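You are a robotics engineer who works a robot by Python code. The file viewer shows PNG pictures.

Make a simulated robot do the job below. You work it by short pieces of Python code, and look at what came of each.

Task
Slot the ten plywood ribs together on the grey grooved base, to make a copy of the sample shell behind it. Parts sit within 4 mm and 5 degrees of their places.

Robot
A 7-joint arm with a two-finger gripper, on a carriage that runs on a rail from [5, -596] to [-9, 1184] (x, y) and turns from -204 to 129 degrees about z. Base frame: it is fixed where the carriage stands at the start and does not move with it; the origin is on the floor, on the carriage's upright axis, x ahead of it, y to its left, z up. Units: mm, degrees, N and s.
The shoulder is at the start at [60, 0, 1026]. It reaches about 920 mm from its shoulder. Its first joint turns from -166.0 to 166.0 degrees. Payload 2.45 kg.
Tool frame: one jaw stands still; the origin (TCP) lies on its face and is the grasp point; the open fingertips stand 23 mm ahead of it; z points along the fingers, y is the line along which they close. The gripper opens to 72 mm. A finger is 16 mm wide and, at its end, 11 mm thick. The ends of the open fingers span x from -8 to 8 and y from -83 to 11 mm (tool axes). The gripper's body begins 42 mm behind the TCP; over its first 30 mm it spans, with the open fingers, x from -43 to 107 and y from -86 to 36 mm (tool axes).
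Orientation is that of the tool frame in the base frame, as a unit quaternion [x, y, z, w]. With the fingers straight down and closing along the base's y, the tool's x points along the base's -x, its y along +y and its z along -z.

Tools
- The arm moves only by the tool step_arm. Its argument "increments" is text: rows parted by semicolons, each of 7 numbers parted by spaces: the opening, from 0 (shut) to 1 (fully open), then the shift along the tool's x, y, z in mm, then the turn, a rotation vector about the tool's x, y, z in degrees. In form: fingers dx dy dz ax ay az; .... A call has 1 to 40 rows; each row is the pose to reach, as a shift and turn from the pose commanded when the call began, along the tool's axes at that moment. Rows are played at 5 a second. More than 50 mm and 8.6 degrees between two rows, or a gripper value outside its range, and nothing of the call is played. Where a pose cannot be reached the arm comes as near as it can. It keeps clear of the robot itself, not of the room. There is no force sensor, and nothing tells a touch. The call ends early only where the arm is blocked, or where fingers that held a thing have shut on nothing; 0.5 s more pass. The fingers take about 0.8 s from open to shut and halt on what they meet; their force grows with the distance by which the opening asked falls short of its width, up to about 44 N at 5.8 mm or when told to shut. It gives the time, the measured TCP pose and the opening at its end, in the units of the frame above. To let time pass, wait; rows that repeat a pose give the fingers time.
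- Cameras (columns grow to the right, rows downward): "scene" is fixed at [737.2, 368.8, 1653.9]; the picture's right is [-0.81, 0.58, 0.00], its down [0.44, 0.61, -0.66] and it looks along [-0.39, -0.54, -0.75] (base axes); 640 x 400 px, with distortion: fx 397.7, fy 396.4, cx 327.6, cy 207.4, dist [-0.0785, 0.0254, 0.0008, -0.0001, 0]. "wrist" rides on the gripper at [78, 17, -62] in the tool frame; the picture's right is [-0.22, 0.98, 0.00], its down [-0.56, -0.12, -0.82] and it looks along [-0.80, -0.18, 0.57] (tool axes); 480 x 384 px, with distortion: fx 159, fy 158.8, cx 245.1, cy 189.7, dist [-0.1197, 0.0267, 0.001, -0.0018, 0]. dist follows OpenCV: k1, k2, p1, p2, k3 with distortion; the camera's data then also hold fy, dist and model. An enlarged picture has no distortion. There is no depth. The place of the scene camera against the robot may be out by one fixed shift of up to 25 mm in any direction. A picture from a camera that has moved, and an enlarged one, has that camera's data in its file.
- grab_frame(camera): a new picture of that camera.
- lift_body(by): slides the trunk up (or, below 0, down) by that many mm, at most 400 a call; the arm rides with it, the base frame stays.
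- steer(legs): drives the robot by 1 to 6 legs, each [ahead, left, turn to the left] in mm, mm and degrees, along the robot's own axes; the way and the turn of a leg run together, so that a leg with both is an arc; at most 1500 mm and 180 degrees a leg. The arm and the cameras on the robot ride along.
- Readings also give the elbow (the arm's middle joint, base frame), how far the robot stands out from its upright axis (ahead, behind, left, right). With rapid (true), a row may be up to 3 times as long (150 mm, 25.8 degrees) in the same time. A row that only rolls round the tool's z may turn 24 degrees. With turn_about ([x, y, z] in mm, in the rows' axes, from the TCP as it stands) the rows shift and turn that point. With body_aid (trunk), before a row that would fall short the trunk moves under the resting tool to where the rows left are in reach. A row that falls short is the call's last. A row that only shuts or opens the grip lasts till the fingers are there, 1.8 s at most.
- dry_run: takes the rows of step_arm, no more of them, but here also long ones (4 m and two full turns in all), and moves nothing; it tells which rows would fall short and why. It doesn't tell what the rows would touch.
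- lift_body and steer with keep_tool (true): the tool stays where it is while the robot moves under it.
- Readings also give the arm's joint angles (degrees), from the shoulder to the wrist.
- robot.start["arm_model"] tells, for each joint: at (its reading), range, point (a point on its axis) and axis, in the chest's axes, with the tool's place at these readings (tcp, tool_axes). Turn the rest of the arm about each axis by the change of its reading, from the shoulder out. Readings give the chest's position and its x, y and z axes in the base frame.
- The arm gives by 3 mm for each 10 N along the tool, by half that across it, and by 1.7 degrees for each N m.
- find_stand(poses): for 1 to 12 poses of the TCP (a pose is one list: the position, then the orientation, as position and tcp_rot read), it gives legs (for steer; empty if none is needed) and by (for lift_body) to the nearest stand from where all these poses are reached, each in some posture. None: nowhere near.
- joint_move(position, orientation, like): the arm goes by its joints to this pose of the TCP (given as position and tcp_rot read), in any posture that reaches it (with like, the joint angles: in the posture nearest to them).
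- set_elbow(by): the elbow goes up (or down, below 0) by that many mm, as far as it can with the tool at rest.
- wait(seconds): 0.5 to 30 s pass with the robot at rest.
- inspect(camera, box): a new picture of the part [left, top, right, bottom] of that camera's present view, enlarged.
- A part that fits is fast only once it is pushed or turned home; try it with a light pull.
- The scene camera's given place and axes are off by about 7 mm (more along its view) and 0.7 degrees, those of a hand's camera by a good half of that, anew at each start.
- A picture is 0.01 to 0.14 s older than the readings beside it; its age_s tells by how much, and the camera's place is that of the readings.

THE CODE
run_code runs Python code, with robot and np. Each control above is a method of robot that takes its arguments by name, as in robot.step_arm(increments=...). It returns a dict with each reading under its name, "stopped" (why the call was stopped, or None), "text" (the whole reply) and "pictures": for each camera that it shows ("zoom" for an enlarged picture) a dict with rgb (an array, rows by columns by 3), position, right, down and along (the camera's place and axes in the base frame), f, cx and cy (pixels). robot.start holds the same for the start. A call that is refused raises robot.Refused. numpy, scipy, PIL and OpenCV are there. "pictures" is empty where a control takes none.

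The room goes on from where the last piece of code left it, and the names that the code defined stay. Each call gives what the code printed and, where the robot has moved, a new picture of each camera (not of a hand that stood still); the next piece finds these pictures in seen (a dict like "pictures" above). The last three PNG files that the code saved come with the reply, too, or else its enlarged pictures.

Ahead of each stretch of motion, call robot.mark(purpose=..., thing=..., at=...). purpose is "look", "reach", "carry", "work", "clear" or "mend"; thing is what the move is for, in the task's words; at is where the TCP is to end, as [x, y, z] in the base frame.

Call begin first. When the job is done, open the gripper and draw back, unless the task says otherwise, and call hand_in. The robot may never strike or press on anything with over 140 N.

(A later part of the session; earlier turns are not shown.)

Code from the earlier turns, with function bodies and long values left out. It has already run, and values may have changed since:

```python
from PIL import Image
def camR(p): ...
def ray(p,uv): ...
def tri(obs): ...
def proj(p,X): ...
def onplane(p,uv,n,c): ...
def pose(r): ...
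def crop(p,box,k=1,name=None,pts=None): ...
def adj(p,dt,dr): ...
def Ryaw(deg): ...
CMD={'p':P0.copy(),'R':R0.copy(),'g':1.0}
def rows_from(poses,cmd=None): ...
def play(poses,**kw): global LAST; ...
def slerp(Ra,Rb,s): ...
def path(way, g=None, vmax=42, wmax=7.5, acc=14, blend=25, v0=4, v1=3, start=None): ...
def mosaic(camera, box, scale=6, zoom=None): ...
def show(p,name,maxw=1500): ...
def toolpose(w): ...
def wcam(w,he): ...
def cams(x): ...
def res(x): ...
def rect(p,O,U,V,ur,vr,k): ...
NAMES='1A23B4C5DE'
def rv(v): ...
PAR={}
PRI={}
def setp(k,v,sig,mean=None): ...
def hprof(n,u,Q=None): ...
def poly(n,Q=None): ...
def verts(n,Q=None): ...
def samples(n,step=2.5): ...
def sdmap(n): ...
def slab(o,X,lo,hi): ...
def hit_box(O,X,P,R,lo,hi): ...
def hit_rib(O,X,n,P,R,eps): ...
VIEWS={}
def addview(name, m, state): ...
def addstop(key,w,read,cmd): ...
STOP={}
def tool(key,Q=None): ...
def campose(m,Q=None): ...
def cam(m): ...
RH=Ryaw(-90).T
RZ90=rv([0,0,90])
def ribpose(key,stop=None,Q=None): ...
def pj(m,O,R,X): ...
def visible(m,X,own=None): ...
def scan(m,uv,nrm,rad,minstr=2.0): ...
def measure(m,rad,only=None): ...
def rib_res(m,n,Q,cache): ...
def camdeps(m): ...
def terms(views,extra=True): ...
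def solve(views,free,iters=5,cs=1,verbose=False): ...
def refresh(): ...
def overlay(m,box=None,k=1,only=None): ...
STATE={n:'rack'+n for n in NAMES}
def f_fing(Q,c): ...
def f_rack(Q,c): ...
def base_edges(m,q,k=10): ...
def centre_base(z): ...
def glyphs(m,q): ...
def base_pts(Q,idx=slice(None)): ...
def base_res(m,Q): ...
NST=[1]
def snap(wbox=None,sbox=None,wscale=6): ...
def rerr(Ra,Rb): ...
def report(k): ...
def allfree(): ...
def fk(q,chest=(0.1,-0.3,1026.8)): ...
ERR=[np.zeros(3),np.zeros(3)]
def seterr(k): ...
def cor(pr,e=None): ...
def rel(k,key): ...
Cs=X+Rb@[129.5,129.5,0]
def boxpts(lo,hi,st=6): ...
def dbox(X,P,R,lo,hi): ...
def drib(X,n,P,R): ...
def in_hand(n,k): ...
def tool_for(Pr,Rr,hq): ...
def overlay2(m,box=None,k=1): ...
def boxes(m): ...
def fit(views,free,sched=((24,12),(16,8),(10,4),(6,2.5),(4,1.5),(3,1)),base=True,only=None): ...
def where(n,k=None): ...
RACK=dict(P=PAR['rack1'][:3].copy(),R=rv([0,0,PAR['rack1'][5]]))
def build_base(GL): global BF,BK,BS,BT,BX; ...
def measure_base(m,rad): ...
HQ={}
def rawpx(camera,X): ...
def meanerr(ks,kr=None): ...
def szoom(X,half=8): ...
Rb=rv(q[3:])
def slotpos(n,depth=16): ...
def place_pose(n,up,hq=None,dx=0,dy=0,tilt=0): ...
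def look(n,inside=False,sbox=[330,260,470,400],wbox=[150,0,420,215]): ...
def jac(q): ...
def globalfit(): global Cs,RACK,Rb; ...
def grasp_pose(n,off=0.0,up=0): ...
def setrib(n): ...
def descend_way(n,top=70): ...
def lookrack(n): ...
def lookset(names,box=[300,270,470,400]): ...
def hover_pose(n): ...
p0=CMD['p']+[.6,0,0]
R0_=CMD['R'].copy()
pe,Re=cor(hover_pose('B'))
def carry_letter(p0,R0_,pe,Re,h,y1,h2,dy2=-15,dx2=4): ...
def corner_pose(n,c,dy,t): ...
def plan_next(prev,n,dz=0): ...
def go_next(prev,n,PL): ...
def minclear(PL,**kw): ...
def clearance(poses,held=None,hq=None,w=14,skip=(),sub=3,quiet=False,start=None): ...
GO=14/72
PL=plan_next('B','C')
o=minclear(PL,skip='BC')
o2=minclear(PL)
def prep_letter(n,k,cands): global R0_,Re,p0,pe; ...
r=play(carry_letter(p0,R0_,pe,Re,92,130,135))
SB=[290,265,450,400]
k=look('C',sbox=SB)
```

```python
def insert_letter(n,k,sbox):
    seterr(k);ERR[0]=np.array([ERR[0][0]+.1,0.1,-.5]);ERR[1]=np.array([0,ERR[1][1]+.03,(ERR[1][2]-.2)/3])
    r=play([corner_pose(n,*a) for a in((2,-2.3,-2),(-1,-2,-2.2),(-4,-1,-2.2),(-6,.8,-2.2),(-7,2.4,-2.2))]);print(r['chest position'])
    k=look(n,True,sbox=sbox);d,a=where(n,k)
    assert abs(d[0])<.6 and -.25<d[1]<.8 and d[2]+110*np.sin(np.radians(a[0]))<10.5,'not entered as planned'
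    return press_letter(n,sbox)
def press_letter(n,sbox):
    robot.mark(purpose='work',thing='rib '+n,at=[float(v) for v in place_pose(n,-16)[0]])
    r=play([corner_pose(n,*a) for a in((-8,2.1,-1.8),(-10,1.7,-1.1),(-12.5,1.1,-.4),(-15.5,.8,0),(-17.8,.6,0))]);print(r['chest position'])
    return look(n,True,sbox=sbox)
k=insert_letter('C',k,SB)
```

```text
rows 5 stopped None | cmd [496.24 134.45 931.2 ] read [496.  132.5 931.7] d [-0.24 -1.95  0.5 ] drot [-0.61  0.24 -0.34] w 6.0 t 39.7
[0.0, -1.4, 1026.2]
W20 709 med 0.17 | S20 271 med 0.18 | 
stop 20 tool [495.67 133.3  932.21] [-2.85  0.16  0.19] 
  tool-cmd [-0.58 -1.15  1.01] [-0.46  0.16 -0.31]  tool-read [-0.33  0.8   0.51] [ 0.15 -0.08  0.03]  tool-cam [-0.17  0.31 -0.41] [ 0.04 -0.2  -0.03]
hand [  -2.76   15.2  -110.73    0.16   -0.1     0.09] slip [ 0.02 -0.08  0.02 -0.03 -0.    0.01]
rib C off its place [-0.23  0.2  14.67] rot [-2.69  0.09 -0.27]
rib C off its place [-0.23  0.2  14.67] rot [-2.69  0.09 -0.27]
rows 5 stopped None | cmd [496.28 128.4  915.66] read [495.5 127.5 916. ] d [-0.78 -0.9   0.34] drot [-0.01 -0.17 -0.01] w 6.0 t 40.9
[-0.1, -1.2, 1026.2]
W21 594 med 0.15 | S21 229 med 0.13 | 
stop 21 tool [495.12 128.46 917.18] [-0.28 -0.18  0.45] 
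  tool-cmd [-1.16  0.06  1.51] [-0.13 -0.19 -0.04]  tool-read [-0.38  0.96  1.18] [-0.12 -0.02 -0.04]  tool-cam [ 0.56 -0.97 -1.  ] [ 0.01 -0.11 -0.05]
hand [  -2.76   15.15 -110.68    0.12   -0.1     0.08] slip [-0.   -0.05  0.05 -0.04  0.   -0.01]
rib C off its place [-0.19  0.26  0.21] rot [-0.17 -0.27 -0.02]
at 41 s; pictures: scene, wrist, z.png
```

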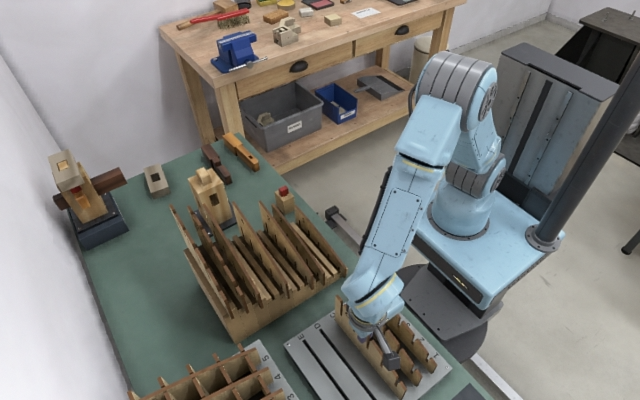

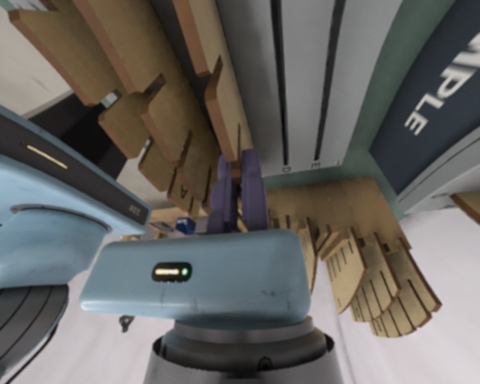

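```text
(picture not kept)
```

```python
globalfit()
ERR[0]=np.array([-.2,-.3,-1.1]);ERR[1]=np.array([0.25,0,-.1]);setrib('C');HAND0=[-2.75,-.08,0.05]
PL=plan_next('C','D');o=minclear(PL,skip='CD');o2=minclear(PL)
assert min(o['fing'])>=5 and min(o['body'])>=6 and min(o2['fing'][3:-4])>=6
d=robot.dry_run(increments=rows_from(PL))['text'];print(d);assert 'every row is in reach' in d
k=go_next('C','D',PL)
s=lookset('ABC',[290,260,470,400])
prep_letter('D',k,[(92,130,145),(95,130,155),(80,160,135)])
```

```text
G [220.    43.99   6.01   6.59   2.44   3.64   7.68   0.02   2.5    3.5 ] [0.01 0.01 0.01 0.01 0.02 0.07 0.07 0.1  1.   1.  ]
scene [ 6.94 -5.5   8.36 -0.86  0.01  0.07] [0.36 0.48 0.45 0.03 0.02 0.04]
he [ 4.93  2.08 -3.71 -0.47 -0.05  0.59] [0.18 0.11 0.36 0.02 0.03 0.04]
base [492.72 142.57 822.13   0.02  -0.01   0.54] [0.14 0.27 0.39 0.02 0.02 0.04]
rack1 [ 405.57 -158.27  808.31   -0.      0.01    0.54] [0.21 0.17 0.38 0.02 0.03 0.04]
rack5 [ 629.4  -156.11  899.28   -0.      0.01    0.51] [0.21 0.22 0.38 0.02 0.02 0.04]
{'fing': [18, 22, 27, 45, 45, 45, 45, 45, 45, 45, 45, 28, 12, 8, 8, 6], 'body': [45, 45, 45, 45, 45, 45, 45, 45, 45, 45, 45, 45, 45, 26, 13, 7]}
{'fing': [1, 3, 4, 24, 43, 45, 45, 45, 45, 45, 45, 28, 12, 3, 1, 0], 'body': [31, 40, 45, 45, 45, 45, 45, 45, 45, 45, 45, 45, 45, 26, 13, 7]}
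every row is in reach
rows 1 stopped None | cmd [496.28 128.4  915.66] read [495.8 129.3 916.1] d [-0.48  0.9   0.44] drot [0.07 0.07 0.07] w 14.0 t 41.5
rows 16 stopped None | cmd [ 664.73 -170.48 1034.74] read [ 663.6 -171.6 1033.6] d [-1.13 -1.12 -1.14] drot [ 0.17  0.   -0.03] w 14.0 t 45.2
[0.0, -1.0, 1026.6]
W22 515 med 0.25 | 
stop 22 tool [ 663.66 -171.45 1034.06] [0.13 0.17 0.49] 
  tool-cmd [-1.06 -0.97 -0.68] [ 0.38  0.09 -0.11]  tool-read [0.06 0.15 0.46] [ 0.21  0.09 -0.08]  tool-cam [ 0.24  0.56 -0.16] [-0.01 -0.2  -0.04]
TCP in rib frame [  2.15 -15.66 121.78] rot [ 0.13  0.18 -0.06]
aim z 121.35987008693093
Sx41 1208 med 0.08 | 
rib A off its place [0.09 0.29 0.03] rot [-0.15  0.11  0.08]
rib B off its place [0.12 0.14 0.19] rot [-0.04  0.02  0.05]
rib C off its place [-0.04  0.22 -0.11] rot [-0.14  0.03  0.06]
gap -0.6534146701556969
(92, 130, 145) {'fing': [11, 11, 14, 21, 45, 45, 45, 45, 45, 45, 45, 45, 45, 45, 38, 29, 27], 'body': [10, 21, 39, 45, 45, 45, 45, 45, 45, 45, 45, 45, 45, 45, 45, 45, 45], 'rib': [-13, -2, 15, 26, 25, 23, 15, 12, 19, 36, 45, 45, 40, 39, 25, 10, 3]}
(95, 130, 155) {'fing': [11, 11, 14, 22, 45, 45, 45, 45, 45, 45, 45, 45, 45, 45, 38, 29, 27], 'body': [10, 21, 40, 45, 45, 45, 45, 45, 45, 45, 45, 45, 45, 45, 45, 45, 45], 'rib': [-13, -1, 15, 26, 25, 23, 17, 16, 25, 42, 45, 45, 40, 39, 26, 10, 3]}
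(80, 160, 135) {'fing': [11, 11, 15, 23, 45, 45, 45, 45, 45, 45, 45, 45, 45, 39, 29, 27], 'body': [10, 21, 41, 45, 45, 45, 45, 45, 45, 45, 45, 45, 45, 45, 45, 45], 'rib': [-13, -1, 16, 25, 25, 24, 15, 11, 17, 39, 45, 40, 39, 27, 10, 3]}
at 45 s; pictures: scene, wrist, z.png
```

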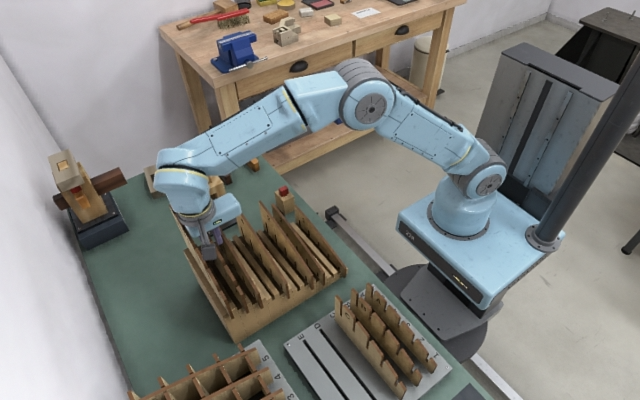

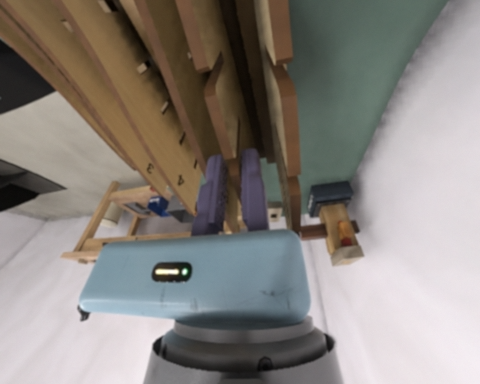

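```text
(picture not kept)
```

```python
def grip_carry(n,mk):
    r=play([(p0,R0_,0)])
    assert 2<r['gripper_width']<8
    PL=mk();d=robot.dry_run(increments=rows_from(PL))['text'];assert 'every row is in reach' in d,d
    robot.mark(purpose='carry',thing='rib '+n,at=[float(v) for v in place_pose(n,-16 if n.isalpha() else 0)[0]])
    r=play(PL);print(r['chest position'])
grip_carry('D',lambda:carry_letter(p0,R0_,pe,Re,96,132,155))
SB=[265,265,430,400]
k=look('D',sbox=SB)
```

```text
rows 1 stopped None | cmd [ 665.19 -170.48 1034.74] read [ 664.4 -170.8 1033.2] d [-0.79 -0.32 -1.54] drot [ 0.25  0.08 -0.03] w 6.2 t 45.9
rows 17 stopped None | cmd [540.43 128.97 952.73] read [540.2 126.8 952.4] d [-0.23 -2.17 -0.33] drot [ 0.19 -0.02  0.11] w 6.2 t 49.9
[0.1, -1.1, 1026.5]
W23 793 med 0.16 | S23 219 med 0.14 | 
stop 23 tool [539.08 128.43 952.09] [-1.82  0.07  0.68] 
  tool-cmd [-1.35 -0.54 -0.64] [0.24 0.13 0.14]  tool-read [-1.12  1.63 -0.31] [0.05 0.15 0.03]  tool-cam [-0.19  0.7  -0.24] [-0.07 -0.03 -0.03]
hand [  -2.8    15.27 -121.94   -0.01   -0.11    0.06] slip [-0.05 -0.11 -0.13  0.12 -0.03  0.01]
rib D off its place [-0.76 -3.18 23.59] rot [-1.84 -0.02  0.2 ]
at 50 s; pictures: scene, wrist, z.png
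```

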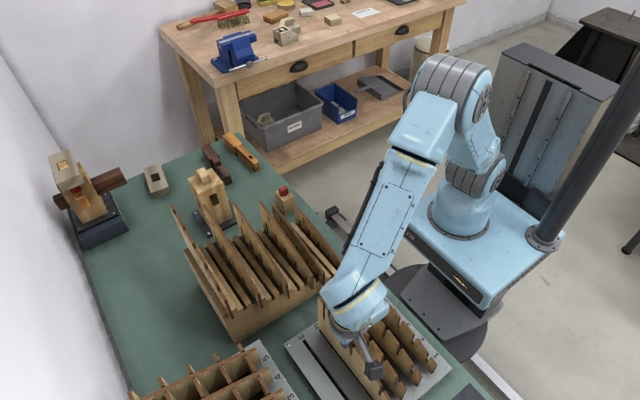

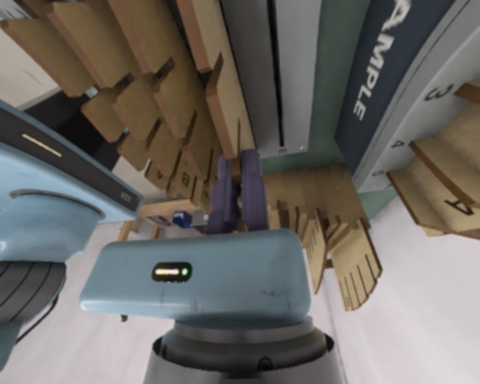

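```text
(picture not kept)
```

```python
def insert_letter(n,k,sbox):
    seterr(k);ERR[0]=np.array([.6*ERR[0][0]+.4*-.5,0.0,-.3]);ERR[1]=np.array([0,.5*ERR[1][1]+.08,(ERR[1][2]-.4)/3])
    r=play([corner_pose(n,*a) for a in((2,-2.3,-2),(-1,-2,-2.2),(-4,-1,-2.2),(-6,.8,-2.2),(-7,2.4,-2.2))]);print(r['chest position'])
    k=look(n,True,sbox=sbox);d,a=where(n,k)
    assert abs(d[0])<.7 and -.25<d[1]<.8 and d[2]+110*np.sin(np.radians(a[0]))<10.5,'not entered as planned'
    return press_letter(n,sbox)
k=insert_letter('D',k,SB)
```

```text
rows 5 stopped None | cmd [540.79 134.78 942.1 ] read [540.2 133.4 941.9] d [-0.59 -1.38 -0.2 ] drot [-0.33 -0.18  0.09] w 6.2 t 51.2
[0.0, -1.3, 1026.5]
W24 652 med 0.16 | S24 160 med 0.12 | 
stop 24 tool [539.64 133.56 941.61] [-2.55 -0.14  0.59] 
  tool-cmd [-1.15 -1.23 -0.48] [-0.37 -0.07  0.04]  tool-read [-0.56  0.16 -0.29] [-0.04  0.1  -0.06]  tool-cam [ 0.36  0.14 -1.4 ] [-0.08 -0.13  0.04]
hand [  -2.89   15.17 -121.82   -0.08   -0.05    0.04] slip [-0.09 -0.1   0.12 -0.07  0.05 -0.02]
rib D off its place [ 0.2   0.28 13.09] rot [-2.64 -0.17  0.1 ]
rib D off its place [ 0.2   0.28 13.09] rot [-2.64 -0.17  0.1 ]
rows 5 stopped None | cmd [540.84 128.25 926.44] read [540.1 127.8 926.8] d [-0.74 -0.45  0.36] drot [ 0.07 -0.06 -0.1 ] w 6.2 t 52.4
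[-0.3, -1.2, 1026.6]
W25 506 med 0.17 | S25 91 med 0.12 | 
stop 25 tool [539.69 128.21 928.03] [ 0.07 -0.15  0.51] 
  tool-cmd [-1.14 -0.04  1.59] [-0.02 -0.05 -0.07]  tool-read [-0.41  0.41  1.23] [-0.1   0.01  0.03]  tool-cam [0.14 0.79 0.18] [-0.02 -0.04 -0.1 ]
hand [  -2.92   15.05 -121.88   -0.13   -0.03    0.04] slip [-0.04 -0.13 -0.05 -0.06  0.02 -0.01]
rib D off its place [0.23 0.38 0.02] rot [-0.08 -0.17  0.01]
at 52 s; pictures: scene, wrist, z.png
```

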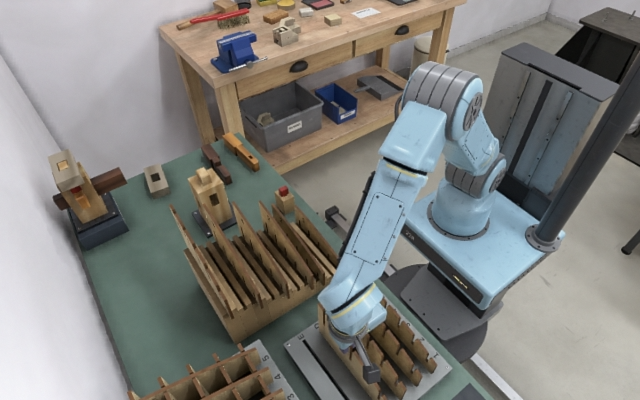

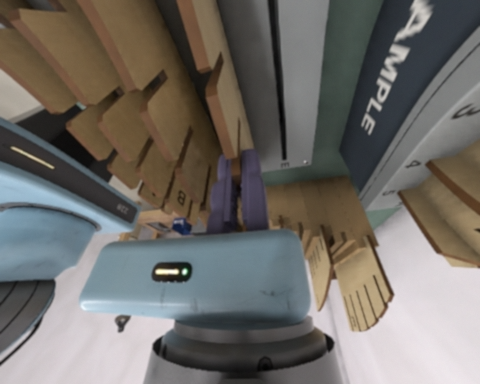

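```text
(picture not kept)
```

```python
ERR[0]=np.array([-.8,-.5,-.8]);ERR[1]=np.array([0.3,0,-.1]);setrib('D');HAND0=[-2.8,-.08,0.05]
PL=plan_next('D','E');o=minclear(PL,skip='DE');o2=minclear(PL)
assert min(o['fing'])>=5 and min(o['body'])>=6 and min(o2['fing'][3:-4])>=6
d=robot.dry_run(increments=rows_from(PL))['text'];print(d);assert 'every row is in reach' in d
k=go_next('D','E',PL)
s=lookset('ABCD',[270,255,470,400])
prep_letter('E',k,[(60,110,130),(70,110,140),(80,110,150)])
```

```text
{'fing': [17, 22, 26, 44, 45, 45, 45, 45, 45, 45, 45, 45, 45, 45, 45, 42], 'body': [43, 45, 45, 45, 45, 45, 45, 45, 45, 45, 45, 45, 45, 45, 45, 45]}
{'fing': [1, 3, 4, 23, 42, 45, 45, 45, 45, 45, 45, 40, 15, 3, 1, 0], 'body': [29, 38, 45, 45, 45, 45, 45, 45, 45, 45, 45, 45, 45, 45, 32, 26]}
every row is in reach
rows 1 stopped None | cmd [540.84 128.25 926.44] read [541.  127.7 924.5] d [ 0.16 -0.55 -1.94] drot [ 0.07 -0.06 -0.1 ] w 13.8 t 53.1
rows 16 stopped None | cmd [ 697.28 -169.93 1055.12] read [ 697.2 -169.4 1053.6] d [-0.08  0.53 -1.52] drot [-0.02  0.08 -0.09] w 13.8 t 56.6
[0.0, -1.1, 1026.7]
W26 411 med 0.19 | 
stop 26 tool [ 698.32 -169.25 1054.32] [-0.19  0.27  0.55] 
  tool-cmd [ 1.04  0.68 -0.8 ] [ 0.11  0.19 -0.03]  tool-read [1.12 0.15 0.72] [0.13 0.11 0.06]  tool-cam [0.32 0.84 0.34] [ 0.   -0.11 -0.04]
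TCP in rib frame [  4.86 -13.83 129.04] rot [-0.19  0.28  0.02]
aim z 129.04235987019877
Sx48 1632 med 0.08 | 
rib A off its place [0.09 0.31 0.09] rot [-0.12  0.07  0.04]
rib B off its place [0.15 0.13 0.27] rot [-0.04 -0.01  0.  ]
rib C off its place [-0.02  0.22  0.05] rot [-0.16  0.04  0.01]
rib D off its place [ 0.01  0.09 -0.08] rot [-0.21  0.07  0.01]
gap 2.062792588772415
(60, 110, 130) {'fing': [45, 45, 45, 45, 45, 45, 45, 45, 45, 45, 45, 45, 45, 35, 28, 27], 'body': [45, 45, 45, 45, 45, 45, 45, 45, 45, 45, 45, 45, 45, 45, 45, 45], 'rib': [-13, -2, 18, 38, 18, 13, 16, 10, 5, 15, 44, 40, 39, 25, 9, 3]}
(70, 110, 140) {'fing': [45, 45, 45, 45, 45, 45, 45, 45, 45, 45, 45, 45, 45, 36, 28, 27], 'body': [45, 45, 45, 45, 45, 45, 45, 45, 45, 45, 45, 45, 45, 45, 45, 45], 'rib': [-13, -1, 20, 43, 24, 22, 25, 14, 14, 26, 44, 40, 39, 26, 10, 3]}
(80, 110, 150) {'fing': [45, 45, 45, 45, 45, 45, 45, 45, 45, 45, 45, 45, 45, 37, 28, 27], 'body': [45, 45, 45, 45, 45, 45, 45, 45, 45, 45, 45, 45, 45, 45, 45, 45], 'rib': [-12, 0, 22, 45, 33, 30, 31, 22, 24, 36, 45, 40, 39, 27, 10, 3]}
at 57 s; pictures: scene, wrist, z.png
```

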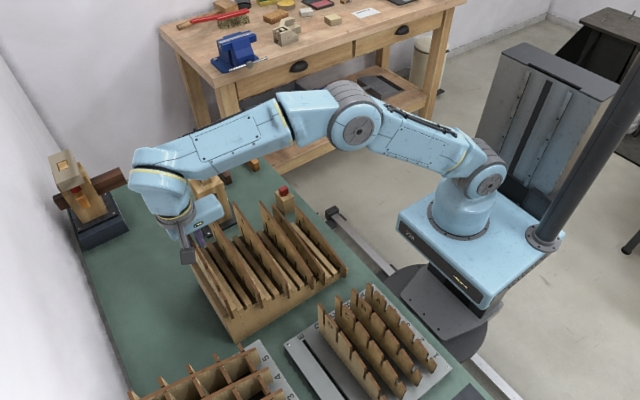

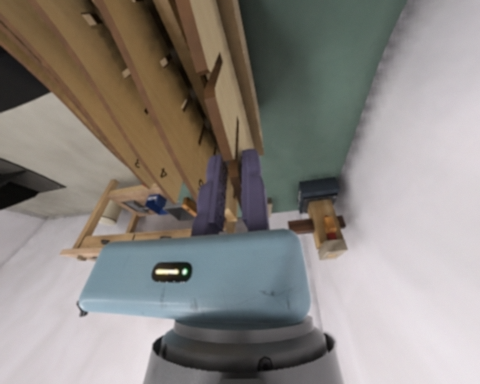

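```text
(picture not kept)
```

```python
p0[0]-=.4
grip_carry('E',lambda:carry_letter(p0,R0_,pe,Re,80,110,150))
SB=[240,265,410,400]
k=look('E',sbox=SB,wbox=[60,0,420,215])
```

```text
rows 1 stopped None | cmd [ 695.44 -169.93 1055.12] read [ 696.6 -170.6 1054.3] d [ 1.16 -0.67 -0.82] drot [-0.02  0.08 -0.09] w 6.2 t 57.4
rows 16 stopped None | cmd [584.47 131.46 959.95] read [583.8 132.  957.5] d [-0.67  0.54 -2.45] drot [ 0.19 -0.02 -0.05] w 6.2 t 61.1
[0.0, -1.1, 1026.1]
W27 1149 med 0.21 | S27 44 med 0.14 | 
stop 27 tool [582.98 132.58 958.85] [-2.15 -0.03  0.4 ] 
  tool-cmd [-1.49  1.11 -1.1 ] [ 0.22  0.03 -0.14]  tool-read [-0.82  0.58  1.35] [ 0.03  0.05 -0.09]  tool-cam [-0.04 -0.7  -0.01] [-0.1  -0.07 -0.07]
hand [  -2.82   14.67 -129.13    0.2    -0.1     0.07] slip [-0.02  0.41 -0.11  0.01 -0.02  0.02]
rib E off its place [-0.58 -1.03 23.11] rot [-1.97 -0.1  -0.08]
at 61 s; pictures: scene, wrist, z.png
```

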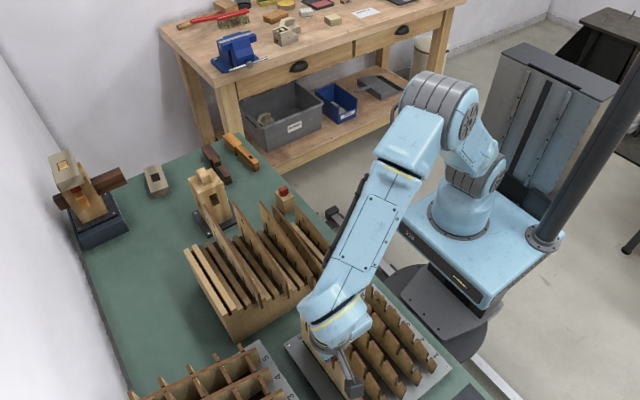

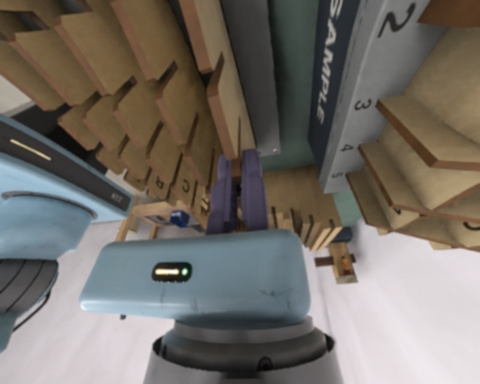

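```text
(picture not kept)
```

```python
def look(n,inside=False,sbox=[330,260,470,400],wbox=[60,0,420,215]):
    key='hand'+n+'_%d'%(NST[0]+1);setp(key,HQ[n],[.3,1.5,3,1,.3,.3]);STATE[n]=key
    k,vs=snap(wbox,sbox)
    for v in vs: VIEWS[v]['inside']=inside
    STOP[k]['contact']=inside
    sd=fit(vs,['st'+k,key]);report(k);print('hand',PAR[key],'slip',PAR[key]-HQ[n]);where(n,k)
    HQ[n]=PAR[key].copy()
    Image.fromarray(np.zeros((8,8,3),np.uint8)).save('z.png')
    return k
k=insert_letter('E',k,SB)
```

```text
rows 5 stopped None | cmd [584.87 136.55 949.29] read [585.2 135.  948.4] d [ 0.33 -1.55 -0.89] drot [-0.37  0.18 -0.33] w 6.2 t 62.3
[0.0, -1.3, 1026.2]
W28 959 med 0.22 | S28 11 med 0.03 | 
stop 28 tool [584.37 135.08 949.38] [-2.67  0.18  0.41] 
  tool-cmd [-0.5  -1.46  0.09] [-0.28  0.2  -0.24]  tool-read [-0.83  0.08  0.98] [0.09 0.02 0.09]  tool-cam [0.69 1.15 0.02] [-0.01 -0.07 -0.12]
hand [  -2.98   14.59 -129.09    0.16   -0.02    0.11] slip [-0.16 -0.08  0.03 -0.04  0.08  0.04]
rib E off its place [ 0.19  0.23 13.61] rot [-2.52  0.19 -0.02]
rib E off its place [ 0.19  0.23 13.61] rot [-2.52  0.19 -0.02]
rows 5 stopped None | cmd [584.92 129.76 933.78] read [584.2 130.1 935.5] d [-0.72  0.34  1.72] drot [ 0.06  0.01 -0.21] w 6.2 t 63.5
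[-0.3, -1.3, 1026.3]
W29 782 med 0.26 | S29 13 med 0.02 | 
stop 29 tool [583.77 129.64 935.29] [-0.17 -0.1   0.43] 
  tool-cmd [-1.15 -0.12  1.51] [-0.02 -0.02 -0.18]  tool-read [-0.43 -0.46 -0.21] [-0.09 -0.02  0.03]  tool-cam [ 1.16  0.12 -0.12] [-0.14 -0.   -0.08]
hand [  -3.03   14.47 -129.11    0.11    0.01    0.1 ] slip [-0.05 -0.12 -0.02 -0.05  0.03 -0.01]
rib E off its place [ 0.14  0.3  -0.02] rot [-0.07 -0.08 -0.01]
at 64 s; pictures: scene, wrist, z.png
```

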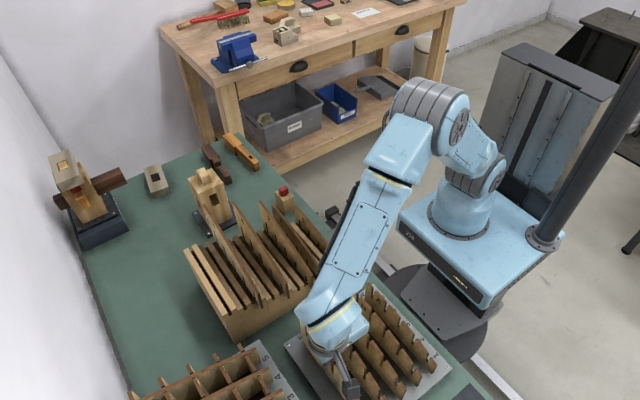

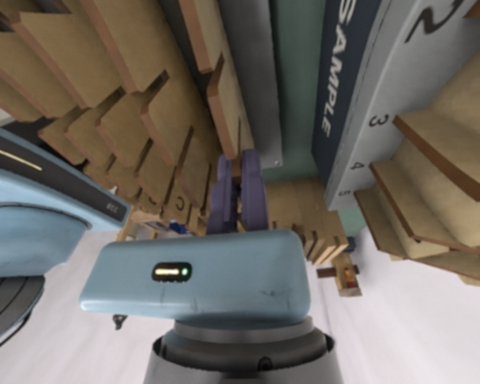

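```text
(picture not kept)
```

```python
ERR[0]=np.array([-.2,-.3,-.9]);ERR[1]=np.array([0.3,0.05,-.1]);setrib('E')
PL=plan_next('E','5');o=minclear(PL,skip='E5');o2=minclear(PL)
assert min(o['fing'])>=5 and min(o['body'])>=6 and min(o2['fing'][3:-4])>=6
d=robot.dry_run(increments=rows_from(PL))['text'];print(d);assert 'every row is in reach' in d
k=go_next('E','5',PL)
s=lookset('ABCDE',[250,255,470,400])
DYN=0.2
def top_at(n): return max(hprof(l,44*(3-int(n))-8)-16 for l in 'ABCDE')
def carry_number(p0,R0_,pe,Re,h,h2,f=.5,fr=.5):
    a=p0+[0,0,h];b=pe+[0,0,h2];m=a+(b-a)*f;m[2]=max(a[2],b[2])
    return path([(a,R0_),(m,slerp(R0_,Re,fr)),(b,Re),(pe,Re)],g=0,blend=[min(40,h-25),70,min(25,h2-4)],acc=10,v1=2,wmax=8.2,vmax=42)
def prep_number(n,k,cands):
    global p0,R0_,pe,Re
    HQ[n]=in_hand(n,k);P,R=tool(k);Pr,Rr=ribpose('rack'+n);gap=(Rr.T@(P-Pr))[0]-2.8
    p0=CMD['p']-[np.clip(gap*.85,-2,2) if abs(gap)>.5 else 0,0,0];R0_=CMD['R'].copy()
    ERR[0]=np.array([-.8,0.1,-.6]);ERR[1]=np.array([0.2,.1,-.05]);pe,Re=cor(place_pose(n,top_at(n)+6,dy=DYN));print('gap',gap,p0,pe)
    for c in cands: print(c,end=' ');minclear(carry_number(p0,R0_,pe,Re,*c),held=n,w=6)
    print('final',end=' ');minclear([cor(place_pose(n,-1))+(0,)],held=n,start=dict(p=pe,R=Re))
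prep_number('5',k,[(70,25),(80,30),(60,30)])
```

```text
{'fing': [17, 22, 24, 37, 45, 45, 45, 45, 45, 45, 45, 45, 45, 40, 38], 'body': [39, 45, 45, 45, 45, 45, 45, 45, 45, 45, 45, 45, 45, 45, 45]}
{'fing': [2, 4, 3, 19, 32, 43, 45, 45, 45, 45, 40, 13, 3, 1, 0], 'body': [26, 36, 45, 45, 45, 45, 45, 45, 45, 45, 45, 45, 43, 30, 25]}
every row is in reach
rows 1 stopped None | cmd [584.92 129.76 933.78] read [584.6 129.6 932.8] d [-0.32 -0.16 -0.98] drot [ 0.06  0.01 -0.13] w 14.1 t 64.1
rows 15 stopped None | cmd [ 632.73 -170.78 1008.15] read [ 632.5 -170.6 1008. ] d [-0.23  0.18 -0.15] drot [ 0.22 -0.11 -0.16] w 14.1 t 67.5
[0.0, -1.1, 1026.8]
W30 351 med 0.16 | 
stop 30 tool [ 633.   -171.01 1007.98] [-0.12 -0.12  0.44] 
  tool-cmd [ 0.27 -0.23 -0.17] [ 0.18 -0.15 -0.12]  tool-read [ 0.5  -0.41 -0.02] [-0.04 -0.04  0.03]  tool-cam [0.86 0.23 0.16] [-0.01 -0.04  0.03]
TCP in rib frame [  3.46 -14.94 108.7 ] rot [-0.12 -0.13 -0.08]
aim z 107.96756087967397
Sx55 2008 med 0.08 | 
rib A off its place [ 0.04  0.33 -0.12] rot [-0.06  0.03  0.02]
rib B off its place [0.14 0.16 0.16] rot [-0.01 -0.04  0.  ]
rib C off its place [-0.02  0.23  0.01] rot [-0.15  0.03  0.03]
rib D off its place [ 0.    0.09 -0.15] rot [-0.2   0.06  0.02]
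rib E off its place [-0.03  0.05 -0.21] rot [-0.17  0.04  0.01]
gap 0.6614333580335061 [ 632.17 -170.78 1008.15] [ 509.21   57.68 1070.11]
(70, 25) {'fing': [45, 45, 45, 45, 45, 45, 45, 45, 45, 45, 45, 45, 45, 45, 45, 45, 45], 'body': [45, 45, 45, 45, 45, 45, 45, 45, 45, 45, 45, 45, 45, 45, 45, 45, 45], 'rib': [-13, -2, 15, 33, 31, 27, 27, 29, 33, 39, 45, 45, 33, 27, 25, 13, 7]}
(80, 30) {'fing': [45, 45, 45, 45, 45, 45, 45, 45, 45, 45, 45, 45, 45, 45, 45, 45, 45], 'body': [45, 45, 45, 45, 45, 45, 45, 45, 45, 45, 45, 45, 45, 45, 45, 45, 45], 'rib': [-13, -1, 16, 37, 37, 33, 32, 34, 38, 44, 45, 45, 37, 32, 26, 13, 7]}
(60, 30) {'fing': [45, 45, 45, 45, 45, 45, 45, 45, 45, 45, 45, 45, 45, 45, 45, 45, 45], 'body': [45, 45, 45, 45, 45, 45, 45, 45, 45, 45, 45, 45, 45, 45, 45, 45, 45], 'rib': [-13, -2, 15, 31, 28, 25, 26, 30, 37, 44, 45, 45, 37, 32, 25, 13, 7]}
final {'fing': [4], 'body': [27], 'rib': [-1]}
at 68 s; pictures: scene, wrist, z.png
```

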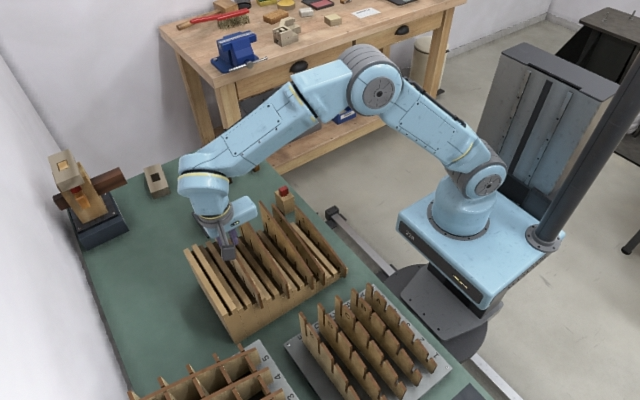

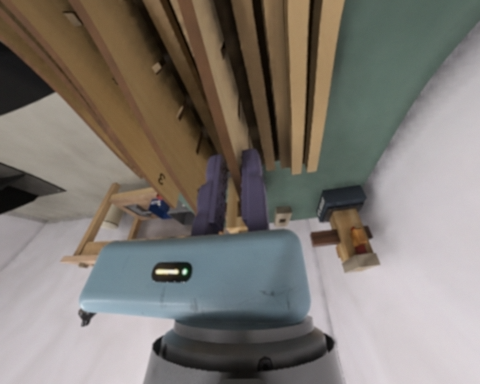

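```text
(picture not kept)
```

```python
grip_carry('5',lambda:carry_number(p0,R0_,pe,Re,62,22))
SB=[250,200,450,400]
k=look('5',sbox=SB,wbox=[100,0,420,240])
show(overlay2(VIEWS['W'+k]),'a.png',1300);show(overlay2(VIEWS['S'+k]),'b.png',1300)
```

```text
rows 1 stopped None | cmd [ 632.17 -170.78 1008.15] read [ 632.8 -171.5 1007.6] d [ 0.63 -0.72 -0.55] drot [ 0.14 -0.03 -0.16] w 5.6 t 68.3
rows 16 stopped None | cmd [ 509.21   57.68 1070.11] read [ 508.8   57.  1069.9] d [-0.41 -0.68 -0.21] drot [ 0.04 -0.11 -0.08] w 5.6 t 72.0
[-0.1, -1.1, 1026.7]
W31 2306 med 0.30 | S31 523 med 0.11 | 
stop 31 tool [ 507.62   58.45 1069.91] [-0.29 -0.18  0.53] 
  tool-cmd [-1.59  0.77 -0.21] [-0.03  0.05 -0.01]  tool-read [-1.18  1.45  0.01] [-0.06  0.16  0.07]  tool-cam [-0.5   0.27 -0.09] [-0.   -0.03  0.02]
hand [  -2.8    14.49 -108.25    0.11   -0.08    0.05] slip [ 0.   -0.67  0.41 -0.01 -0.    0.  ]
rib 5 off its place [ -0.03   0.44 139.52] rot [-0.23 -0.06  0.04]
at 72 s; pictures: scene, wrist, z.png, a.png, b.png
```

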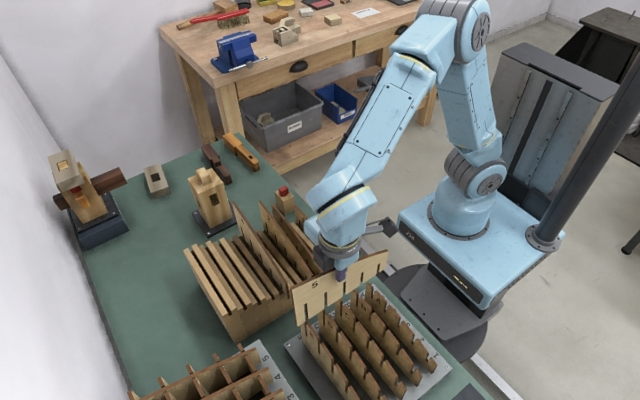

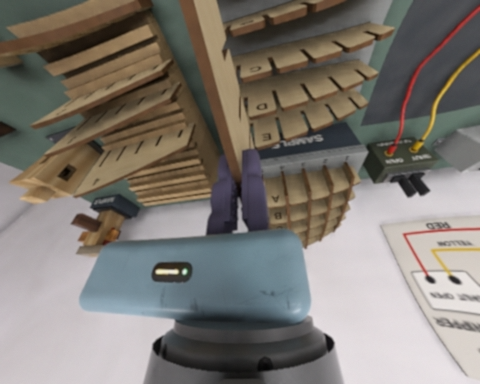

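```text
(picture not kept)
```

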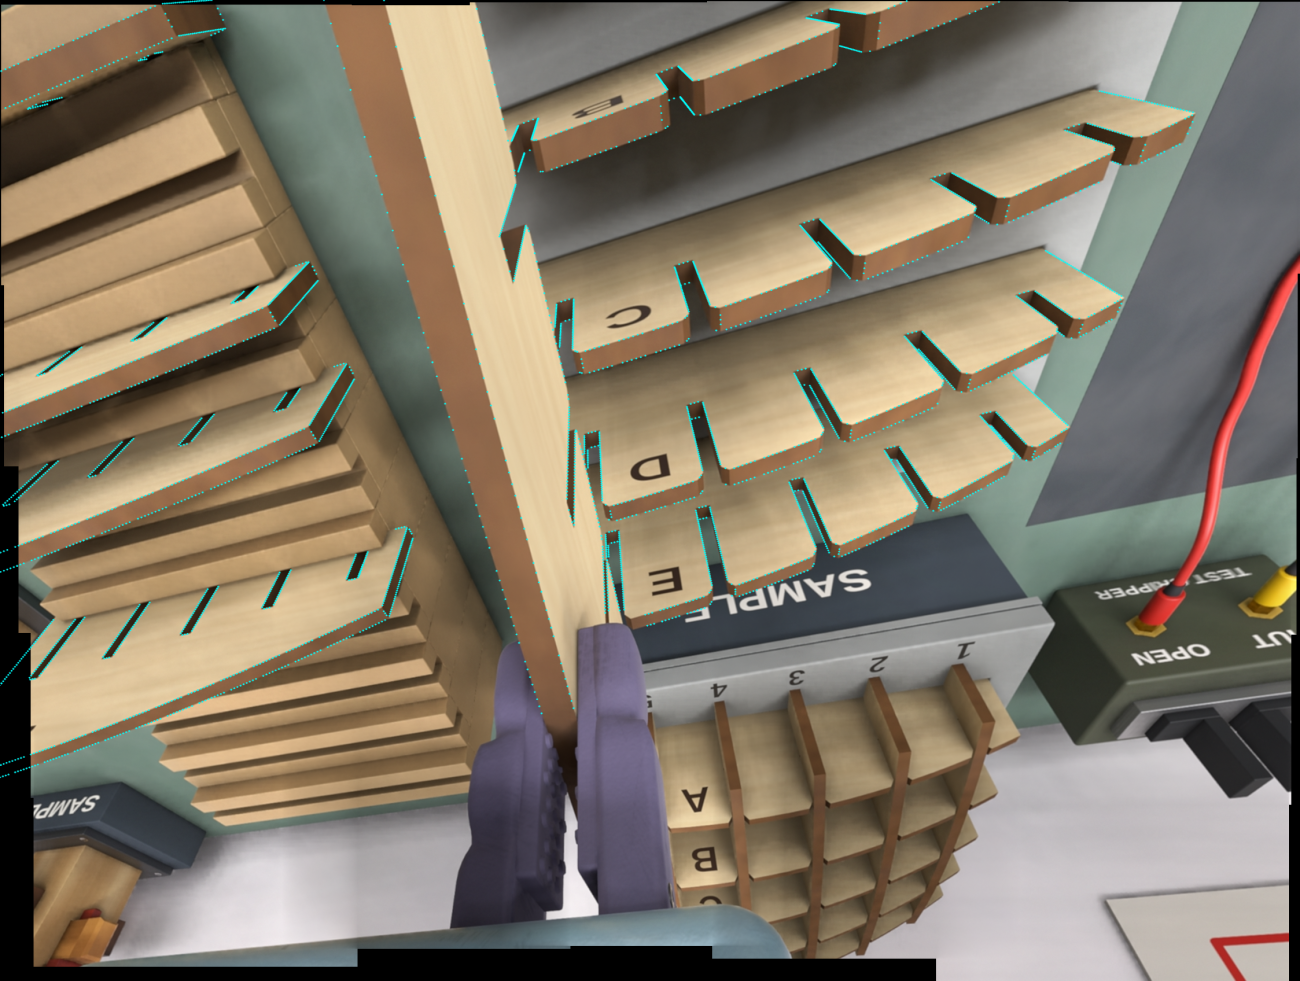

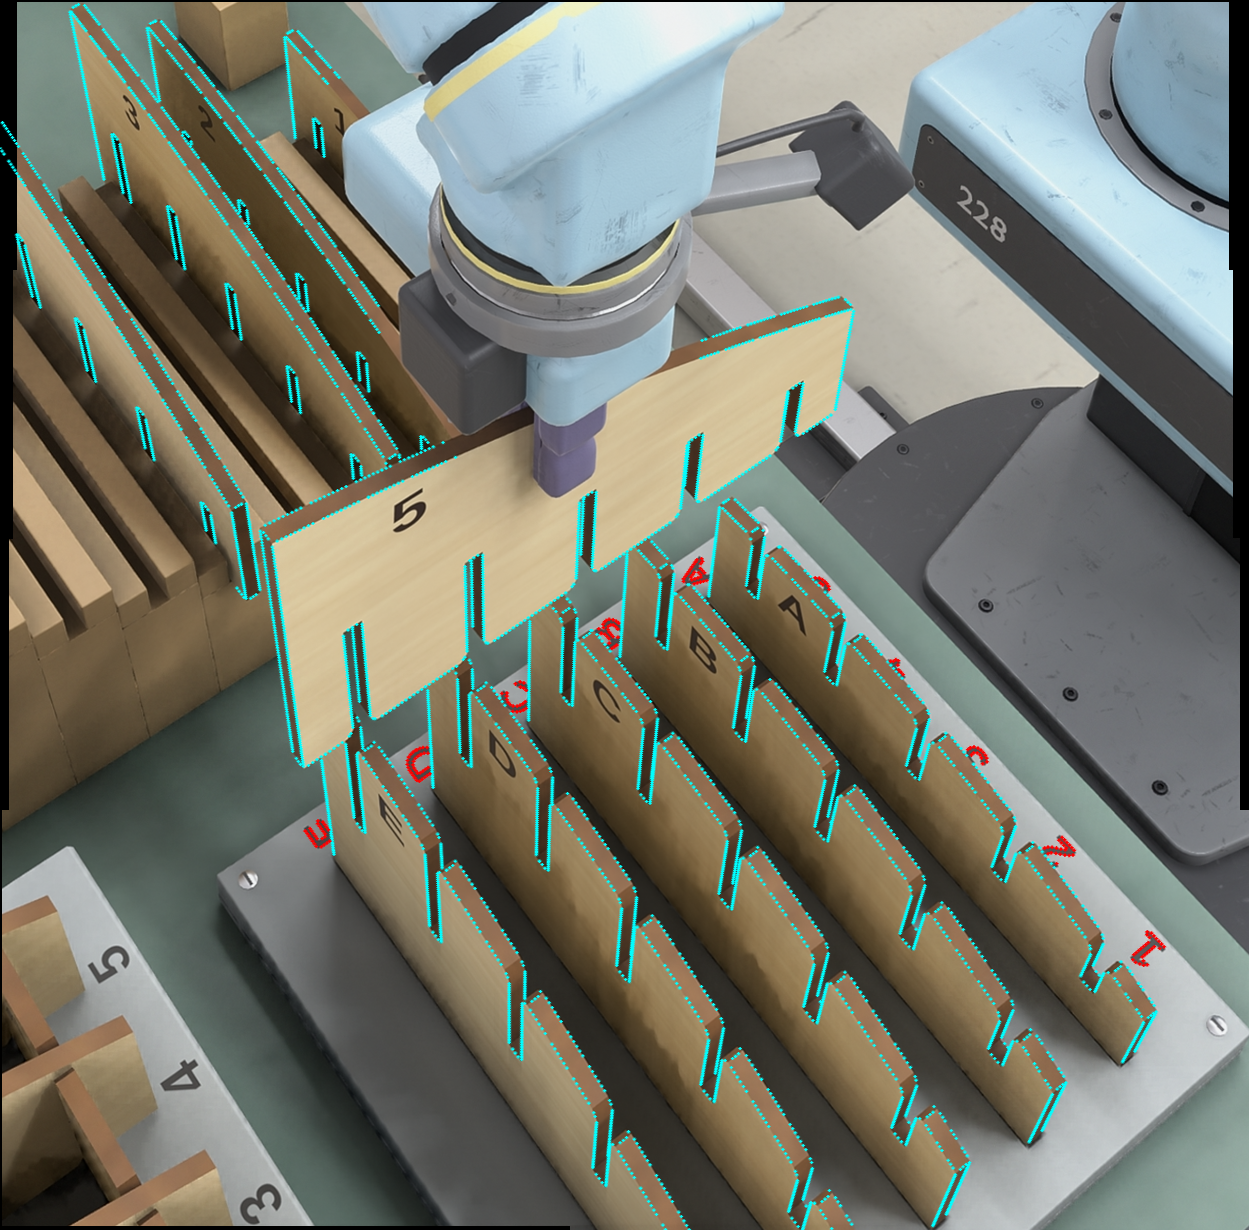

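```python
seterr(k);ERR[0]=np.array([-1.3,.6,-.3]);ERR[1]=np.array([0,.05,-.05])
def lower(n,to,vmax=16,acc=5):
    r=play(path([cor(place_pose(n,to,dy=DYN))],g=0,vmax=vmax,acc=acc,v0=3,v1=2));print(r['chest position']);return r
def lower_from(n,frm,to,vmax=16,acc=5):
    r=play(path([cor(place_pose(n,frm,dy=DYN)),cor(place_pose(n,to,dy=DYN))],g=0,vmax=vmax,acc=acc,v0=3,v1=2,blend=2));print(r['chest position']);return r
lower_from('5',135,112)
SB=[270,240,430,380]
k=look('5',True,sbox=SB,wbox=[150,0,420,200])
```

```text
rows 4 stopped None | cmd [ 509.07   57.19 1042.69] read [ 510.    57.3 1041. ] d [ 0.93  0.11 -1.69] drot [-0.16 -0.06 -0.08] w 5.6 t 73.0
[0.1, -1.1, 1026.7]
W32 1724 med 0.58 | S32 509 med 0.18 | 
stop 32 tool [ 509.19   57.87 1041.78] [-0.32 -0.09  0.52] 
  tool-cmd [ 0.12  0.68 -0.9 ] [-0.25  0.08 -0.02]  tool-read [-0.81  0.57  0.78] [-0.09  0.14  0.06]  tool-cam [ 0.51  0.29 -0.39] [ 0.    0.12 -0.01]
hand [  -2.76   14.64 -107.46    0.05   -0.02    0.02] slip [ 0.04  0.15  0.79 -0.06  0.07 -0.03]
rib 5 off its place [  1.2   -0.16 112.21] rot [-0.32 -0.02  0.  ]
at 73 s; pictures: scene, wrist, z.png
```

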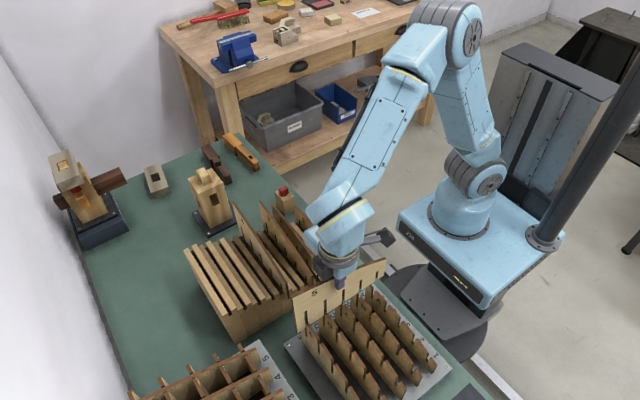

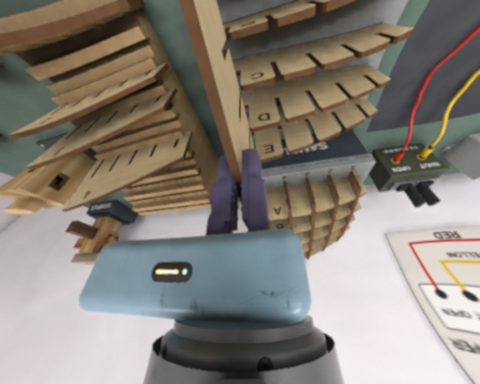

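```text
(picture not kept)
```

```python
def fresh_set(tag):
    ks=[]
    for n,key in list(STATE.items()):
        if key.startswith('set'):
            nk='set%s_%s'%(n,tag);setp(nk,PAR[key],[.25,.25,.3,.15,1,.1] if n.isalpha() else [1,.5,1,.4,.4,.2],PRI['set'+n][0]);STATE[n]=nk;ks.append(nk)
    return ks
def brief():
    q=PAR['base'];Rb=rv(q[3:])
    for n in 'ABCDE12345':
        if STATE[n].startswith('set'):
            P,R=ribpose(STATE[n]);print('  ',n,Rb.T@(P-q[:3])-slotpos(n),Rb.T@rerr(R,Rb if n.isalpha() else Rb@RZ90))
def look(n,inside=False,sbox=[330,260,470,400],wbox=[100,0,420,215],talk=True):
    key='hand'+n+'_%d'%(NST[0]+1);setp(key,HQ[n],[.3,1.5,3,1,.3,.3]);STATE[n]=key;ks=fresh_set('k%d'%(NST[0]+1))
    k,vs=snap(wbox,sbox)
    for v in vs: VIEWS[v]['inside']=inside
    STOP[k]['contact']=inside
    fit(vs,['st'+k,key],((24,12),(16,8)))
    sd=fit(vs,['st'+k,key]+ks,((14,6),(10,4),(6,2.5),(4,1.5),(3,1)));report(k);print('hand',PAR[key],'slip',PAR[key]-HQ[n]);where(n,k)
    if talk: brief()
    HQ[n]=PAR[key].copy()
    Image.fromarray(np.zeros((8,8,3),np.uint8)).save('z.png')
    return k
ks=fresh_set('k'+k)
for v in('W'+k,'S'+k): VIEWS[v]['state']=dict(STATE)
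fit(['W'+k,'S'+k],['st'+k,STATE['5']]+ks,((14,6),(10,4),(6,2.5),(4,1.5),(3,1)));report(k);print(PAR[STATE['5']]);where('5',k);brief();HQ['5']=PAR[STATE['5']].copy()
```

```text
W32 1746 med 0.21 | S32 1993 med 0.10 | 
stop 32 tool [ 508.85   57.72 1042.21] [-0.28 -0.21  0.51] 
  tool-cmd [-0.22  0.53 -0.48] [-0.21 -0.04 -0.03]  tool-read [-1.15  0.42  1.21] [-0.05  0.02  0.05]  tool-cam [0.17 0.15 0.03] [ 0.04  0.   -0.02]
[  -2.79   14.61 -108.11    0.15   -0.07    0.05]
rib 5 off its place [  1.13  -0.26 111.95] rot [-0.22 -0.04  0.01]
   A [0.11 0.31 0.  ] [-0.08  0.06  0.01]
   B [0.05 0.04 0.06] [-0.07  0.01  0.  ]
   C [-0.03  0.22 -0.04] [-0.13  0.01  0.01]
   D [-0.01  0.26  0.13] [-0.09  0.37 -0.01]
   E [-0.02  0.27  0.12] [-0.08  0.33  0.02]
at 73 s; pictures: none, as the robot has not moved
```

```python
ERR[0]=np.array([-.5,.35,-.4]);ERR[1]=np.array([-.12,0,-.03])
lower_from('5',100,48)
k=look('5',True,sbox=SB,wbox=[150,0,420,200])
```

```text
rows 7 stopped None | cmd [508.32  57.42 978.66] read [509.   58.4 977.6] d [ 0.68  0.98 -1.06] drot [-0.29 -0.18 -0.07] w 5.6 t 74.9
[0.0, -1.1, 1026.7]
W33 1352 med 0.97 | S33 284 med 0.14 | 
W33 1263 med 0.19 | S33 1482 med 0.09 | 
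stop 33 tool [507.51  58.15 978.71] [-0.32 -0.23  0.49] 
  tool-cmd [-0.81  0.73  0.05] [-0.38 -0.07 -0.03]  tool-read [-1.49 -0.25  1.11] [-0.09  0.11  0.03]  tool-cam [ 1.19  0.58 -1.22] [-0.    0.01 -0.03]
hand [  -2.81   14.48 -108.37    0.13   -0.08    0.08] slip [-0.03 -0.13 -0.26 -0.02 -0.01  0.03]
rib 5 off its place [-0.05  0.07 48.19] rot [-0.25 -0.09  0.03]
   A [0.13 0.22 0.02] [-0.06  0.05 -0.03]
   B [0.15 0.18 0.07] [-0.11  0.02 -0.  ]
   C [0.02 0.2  0.  ] [-0.13  0.01 -0.01]
   D [ 0.05  0.31 -0.03] [-0.07  0.   -0.02]
   E [-0.03  0.32 -0.03] [-0.08 -0.    0.02]
at 75 s; pictures: scene, wrist, z.png
```

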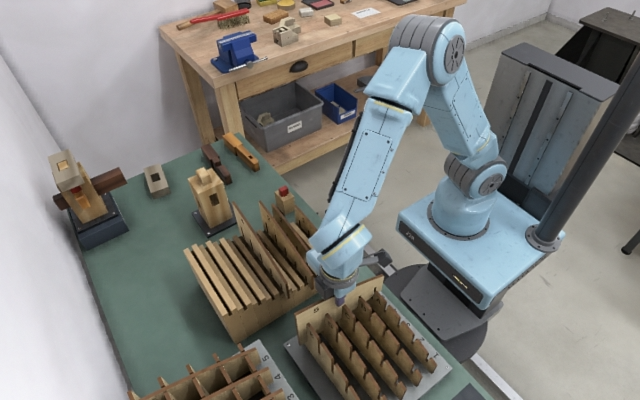

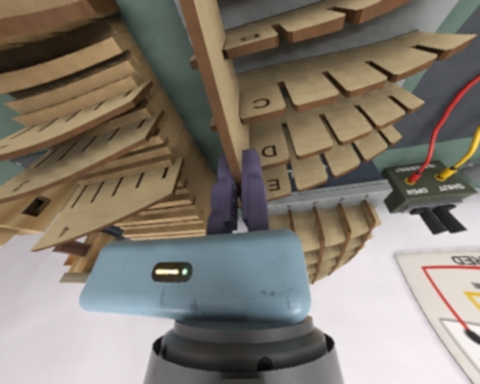

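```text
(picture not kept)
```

```python
ERR[0]=np.array([-.7,.4,-.3]);ERR[1]=np.array([-.2,0,-.03])
robot.mark(purpose='work',thing='rib 5',at=[float(v) for v in place_pose('5',0)[0]])
lower('5',-1.8,vmax=12,acc=4)
k=look('5',True,sbox=SB,wbox=[150,0,420,200])
```

```text
rows 7 stopped None | cmd [508.45  57.42 929.01] read [507.8  57.  929.8] d [-0.65 -0.42  0.79] drot [-0.02  0.03 -0.04] w 5.6 t 76.7
[-0.3, -1.2, 1026.8]
W34 828 med 0.37 | S34 218 med 0.12 | 
W34 888 med 0.19 | S34 1455 med 0.10 | 
stop 34 tool [507.33  58.28 930.57] [-0.05 -0.08  0.45] 
  tool-cmd [-1.11  0.87  1.56] [-0.19  0.06 -0.04]  tool-read [-0.47  1.28  0.77] [-0.17  0.04 -0.01]  tool-cam [-0.69  0.42  0.6 ] [-0.06 -0.1  -0.03]
hand [  -2.87   14.39 -108.42    0.06   -0.05    0.07] slip [-0.06 -0.09 -0.05 -0.07  0.03 -0.01]
rib 5 off its place [-0.44  0.64  0.02] rot [-0.01 -0.01 -0.02]
   A [0.11 0.2  0.02] [-0.07 -0.02 -0.06]
   B [0.03 0.24 0.02] [-0.11  0.01 -0.08]
   C [ 0.02  0.28 -0.01] [-0.08 -0.01 -0.06]
   D [-0.03  0.26 -0.06] [-0.09 -0.02 -0.06]
   E [-0.04  0.27 -0.01] [-0.1  -0.03 -0.01]
at 77 s; pictures: scene, wrist, z.png
```

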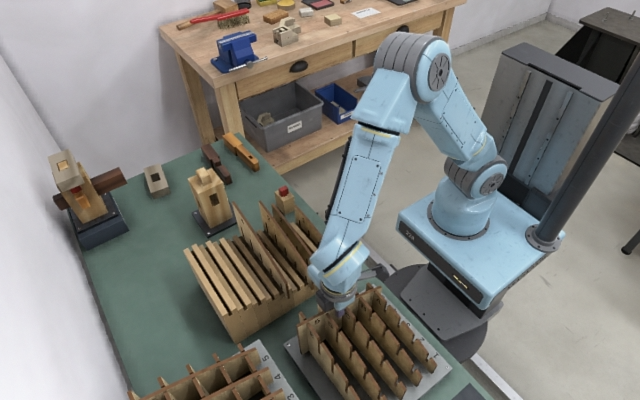

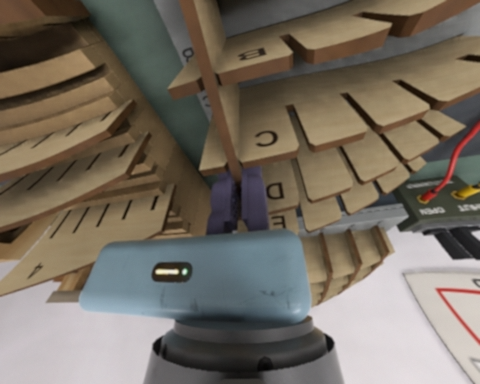

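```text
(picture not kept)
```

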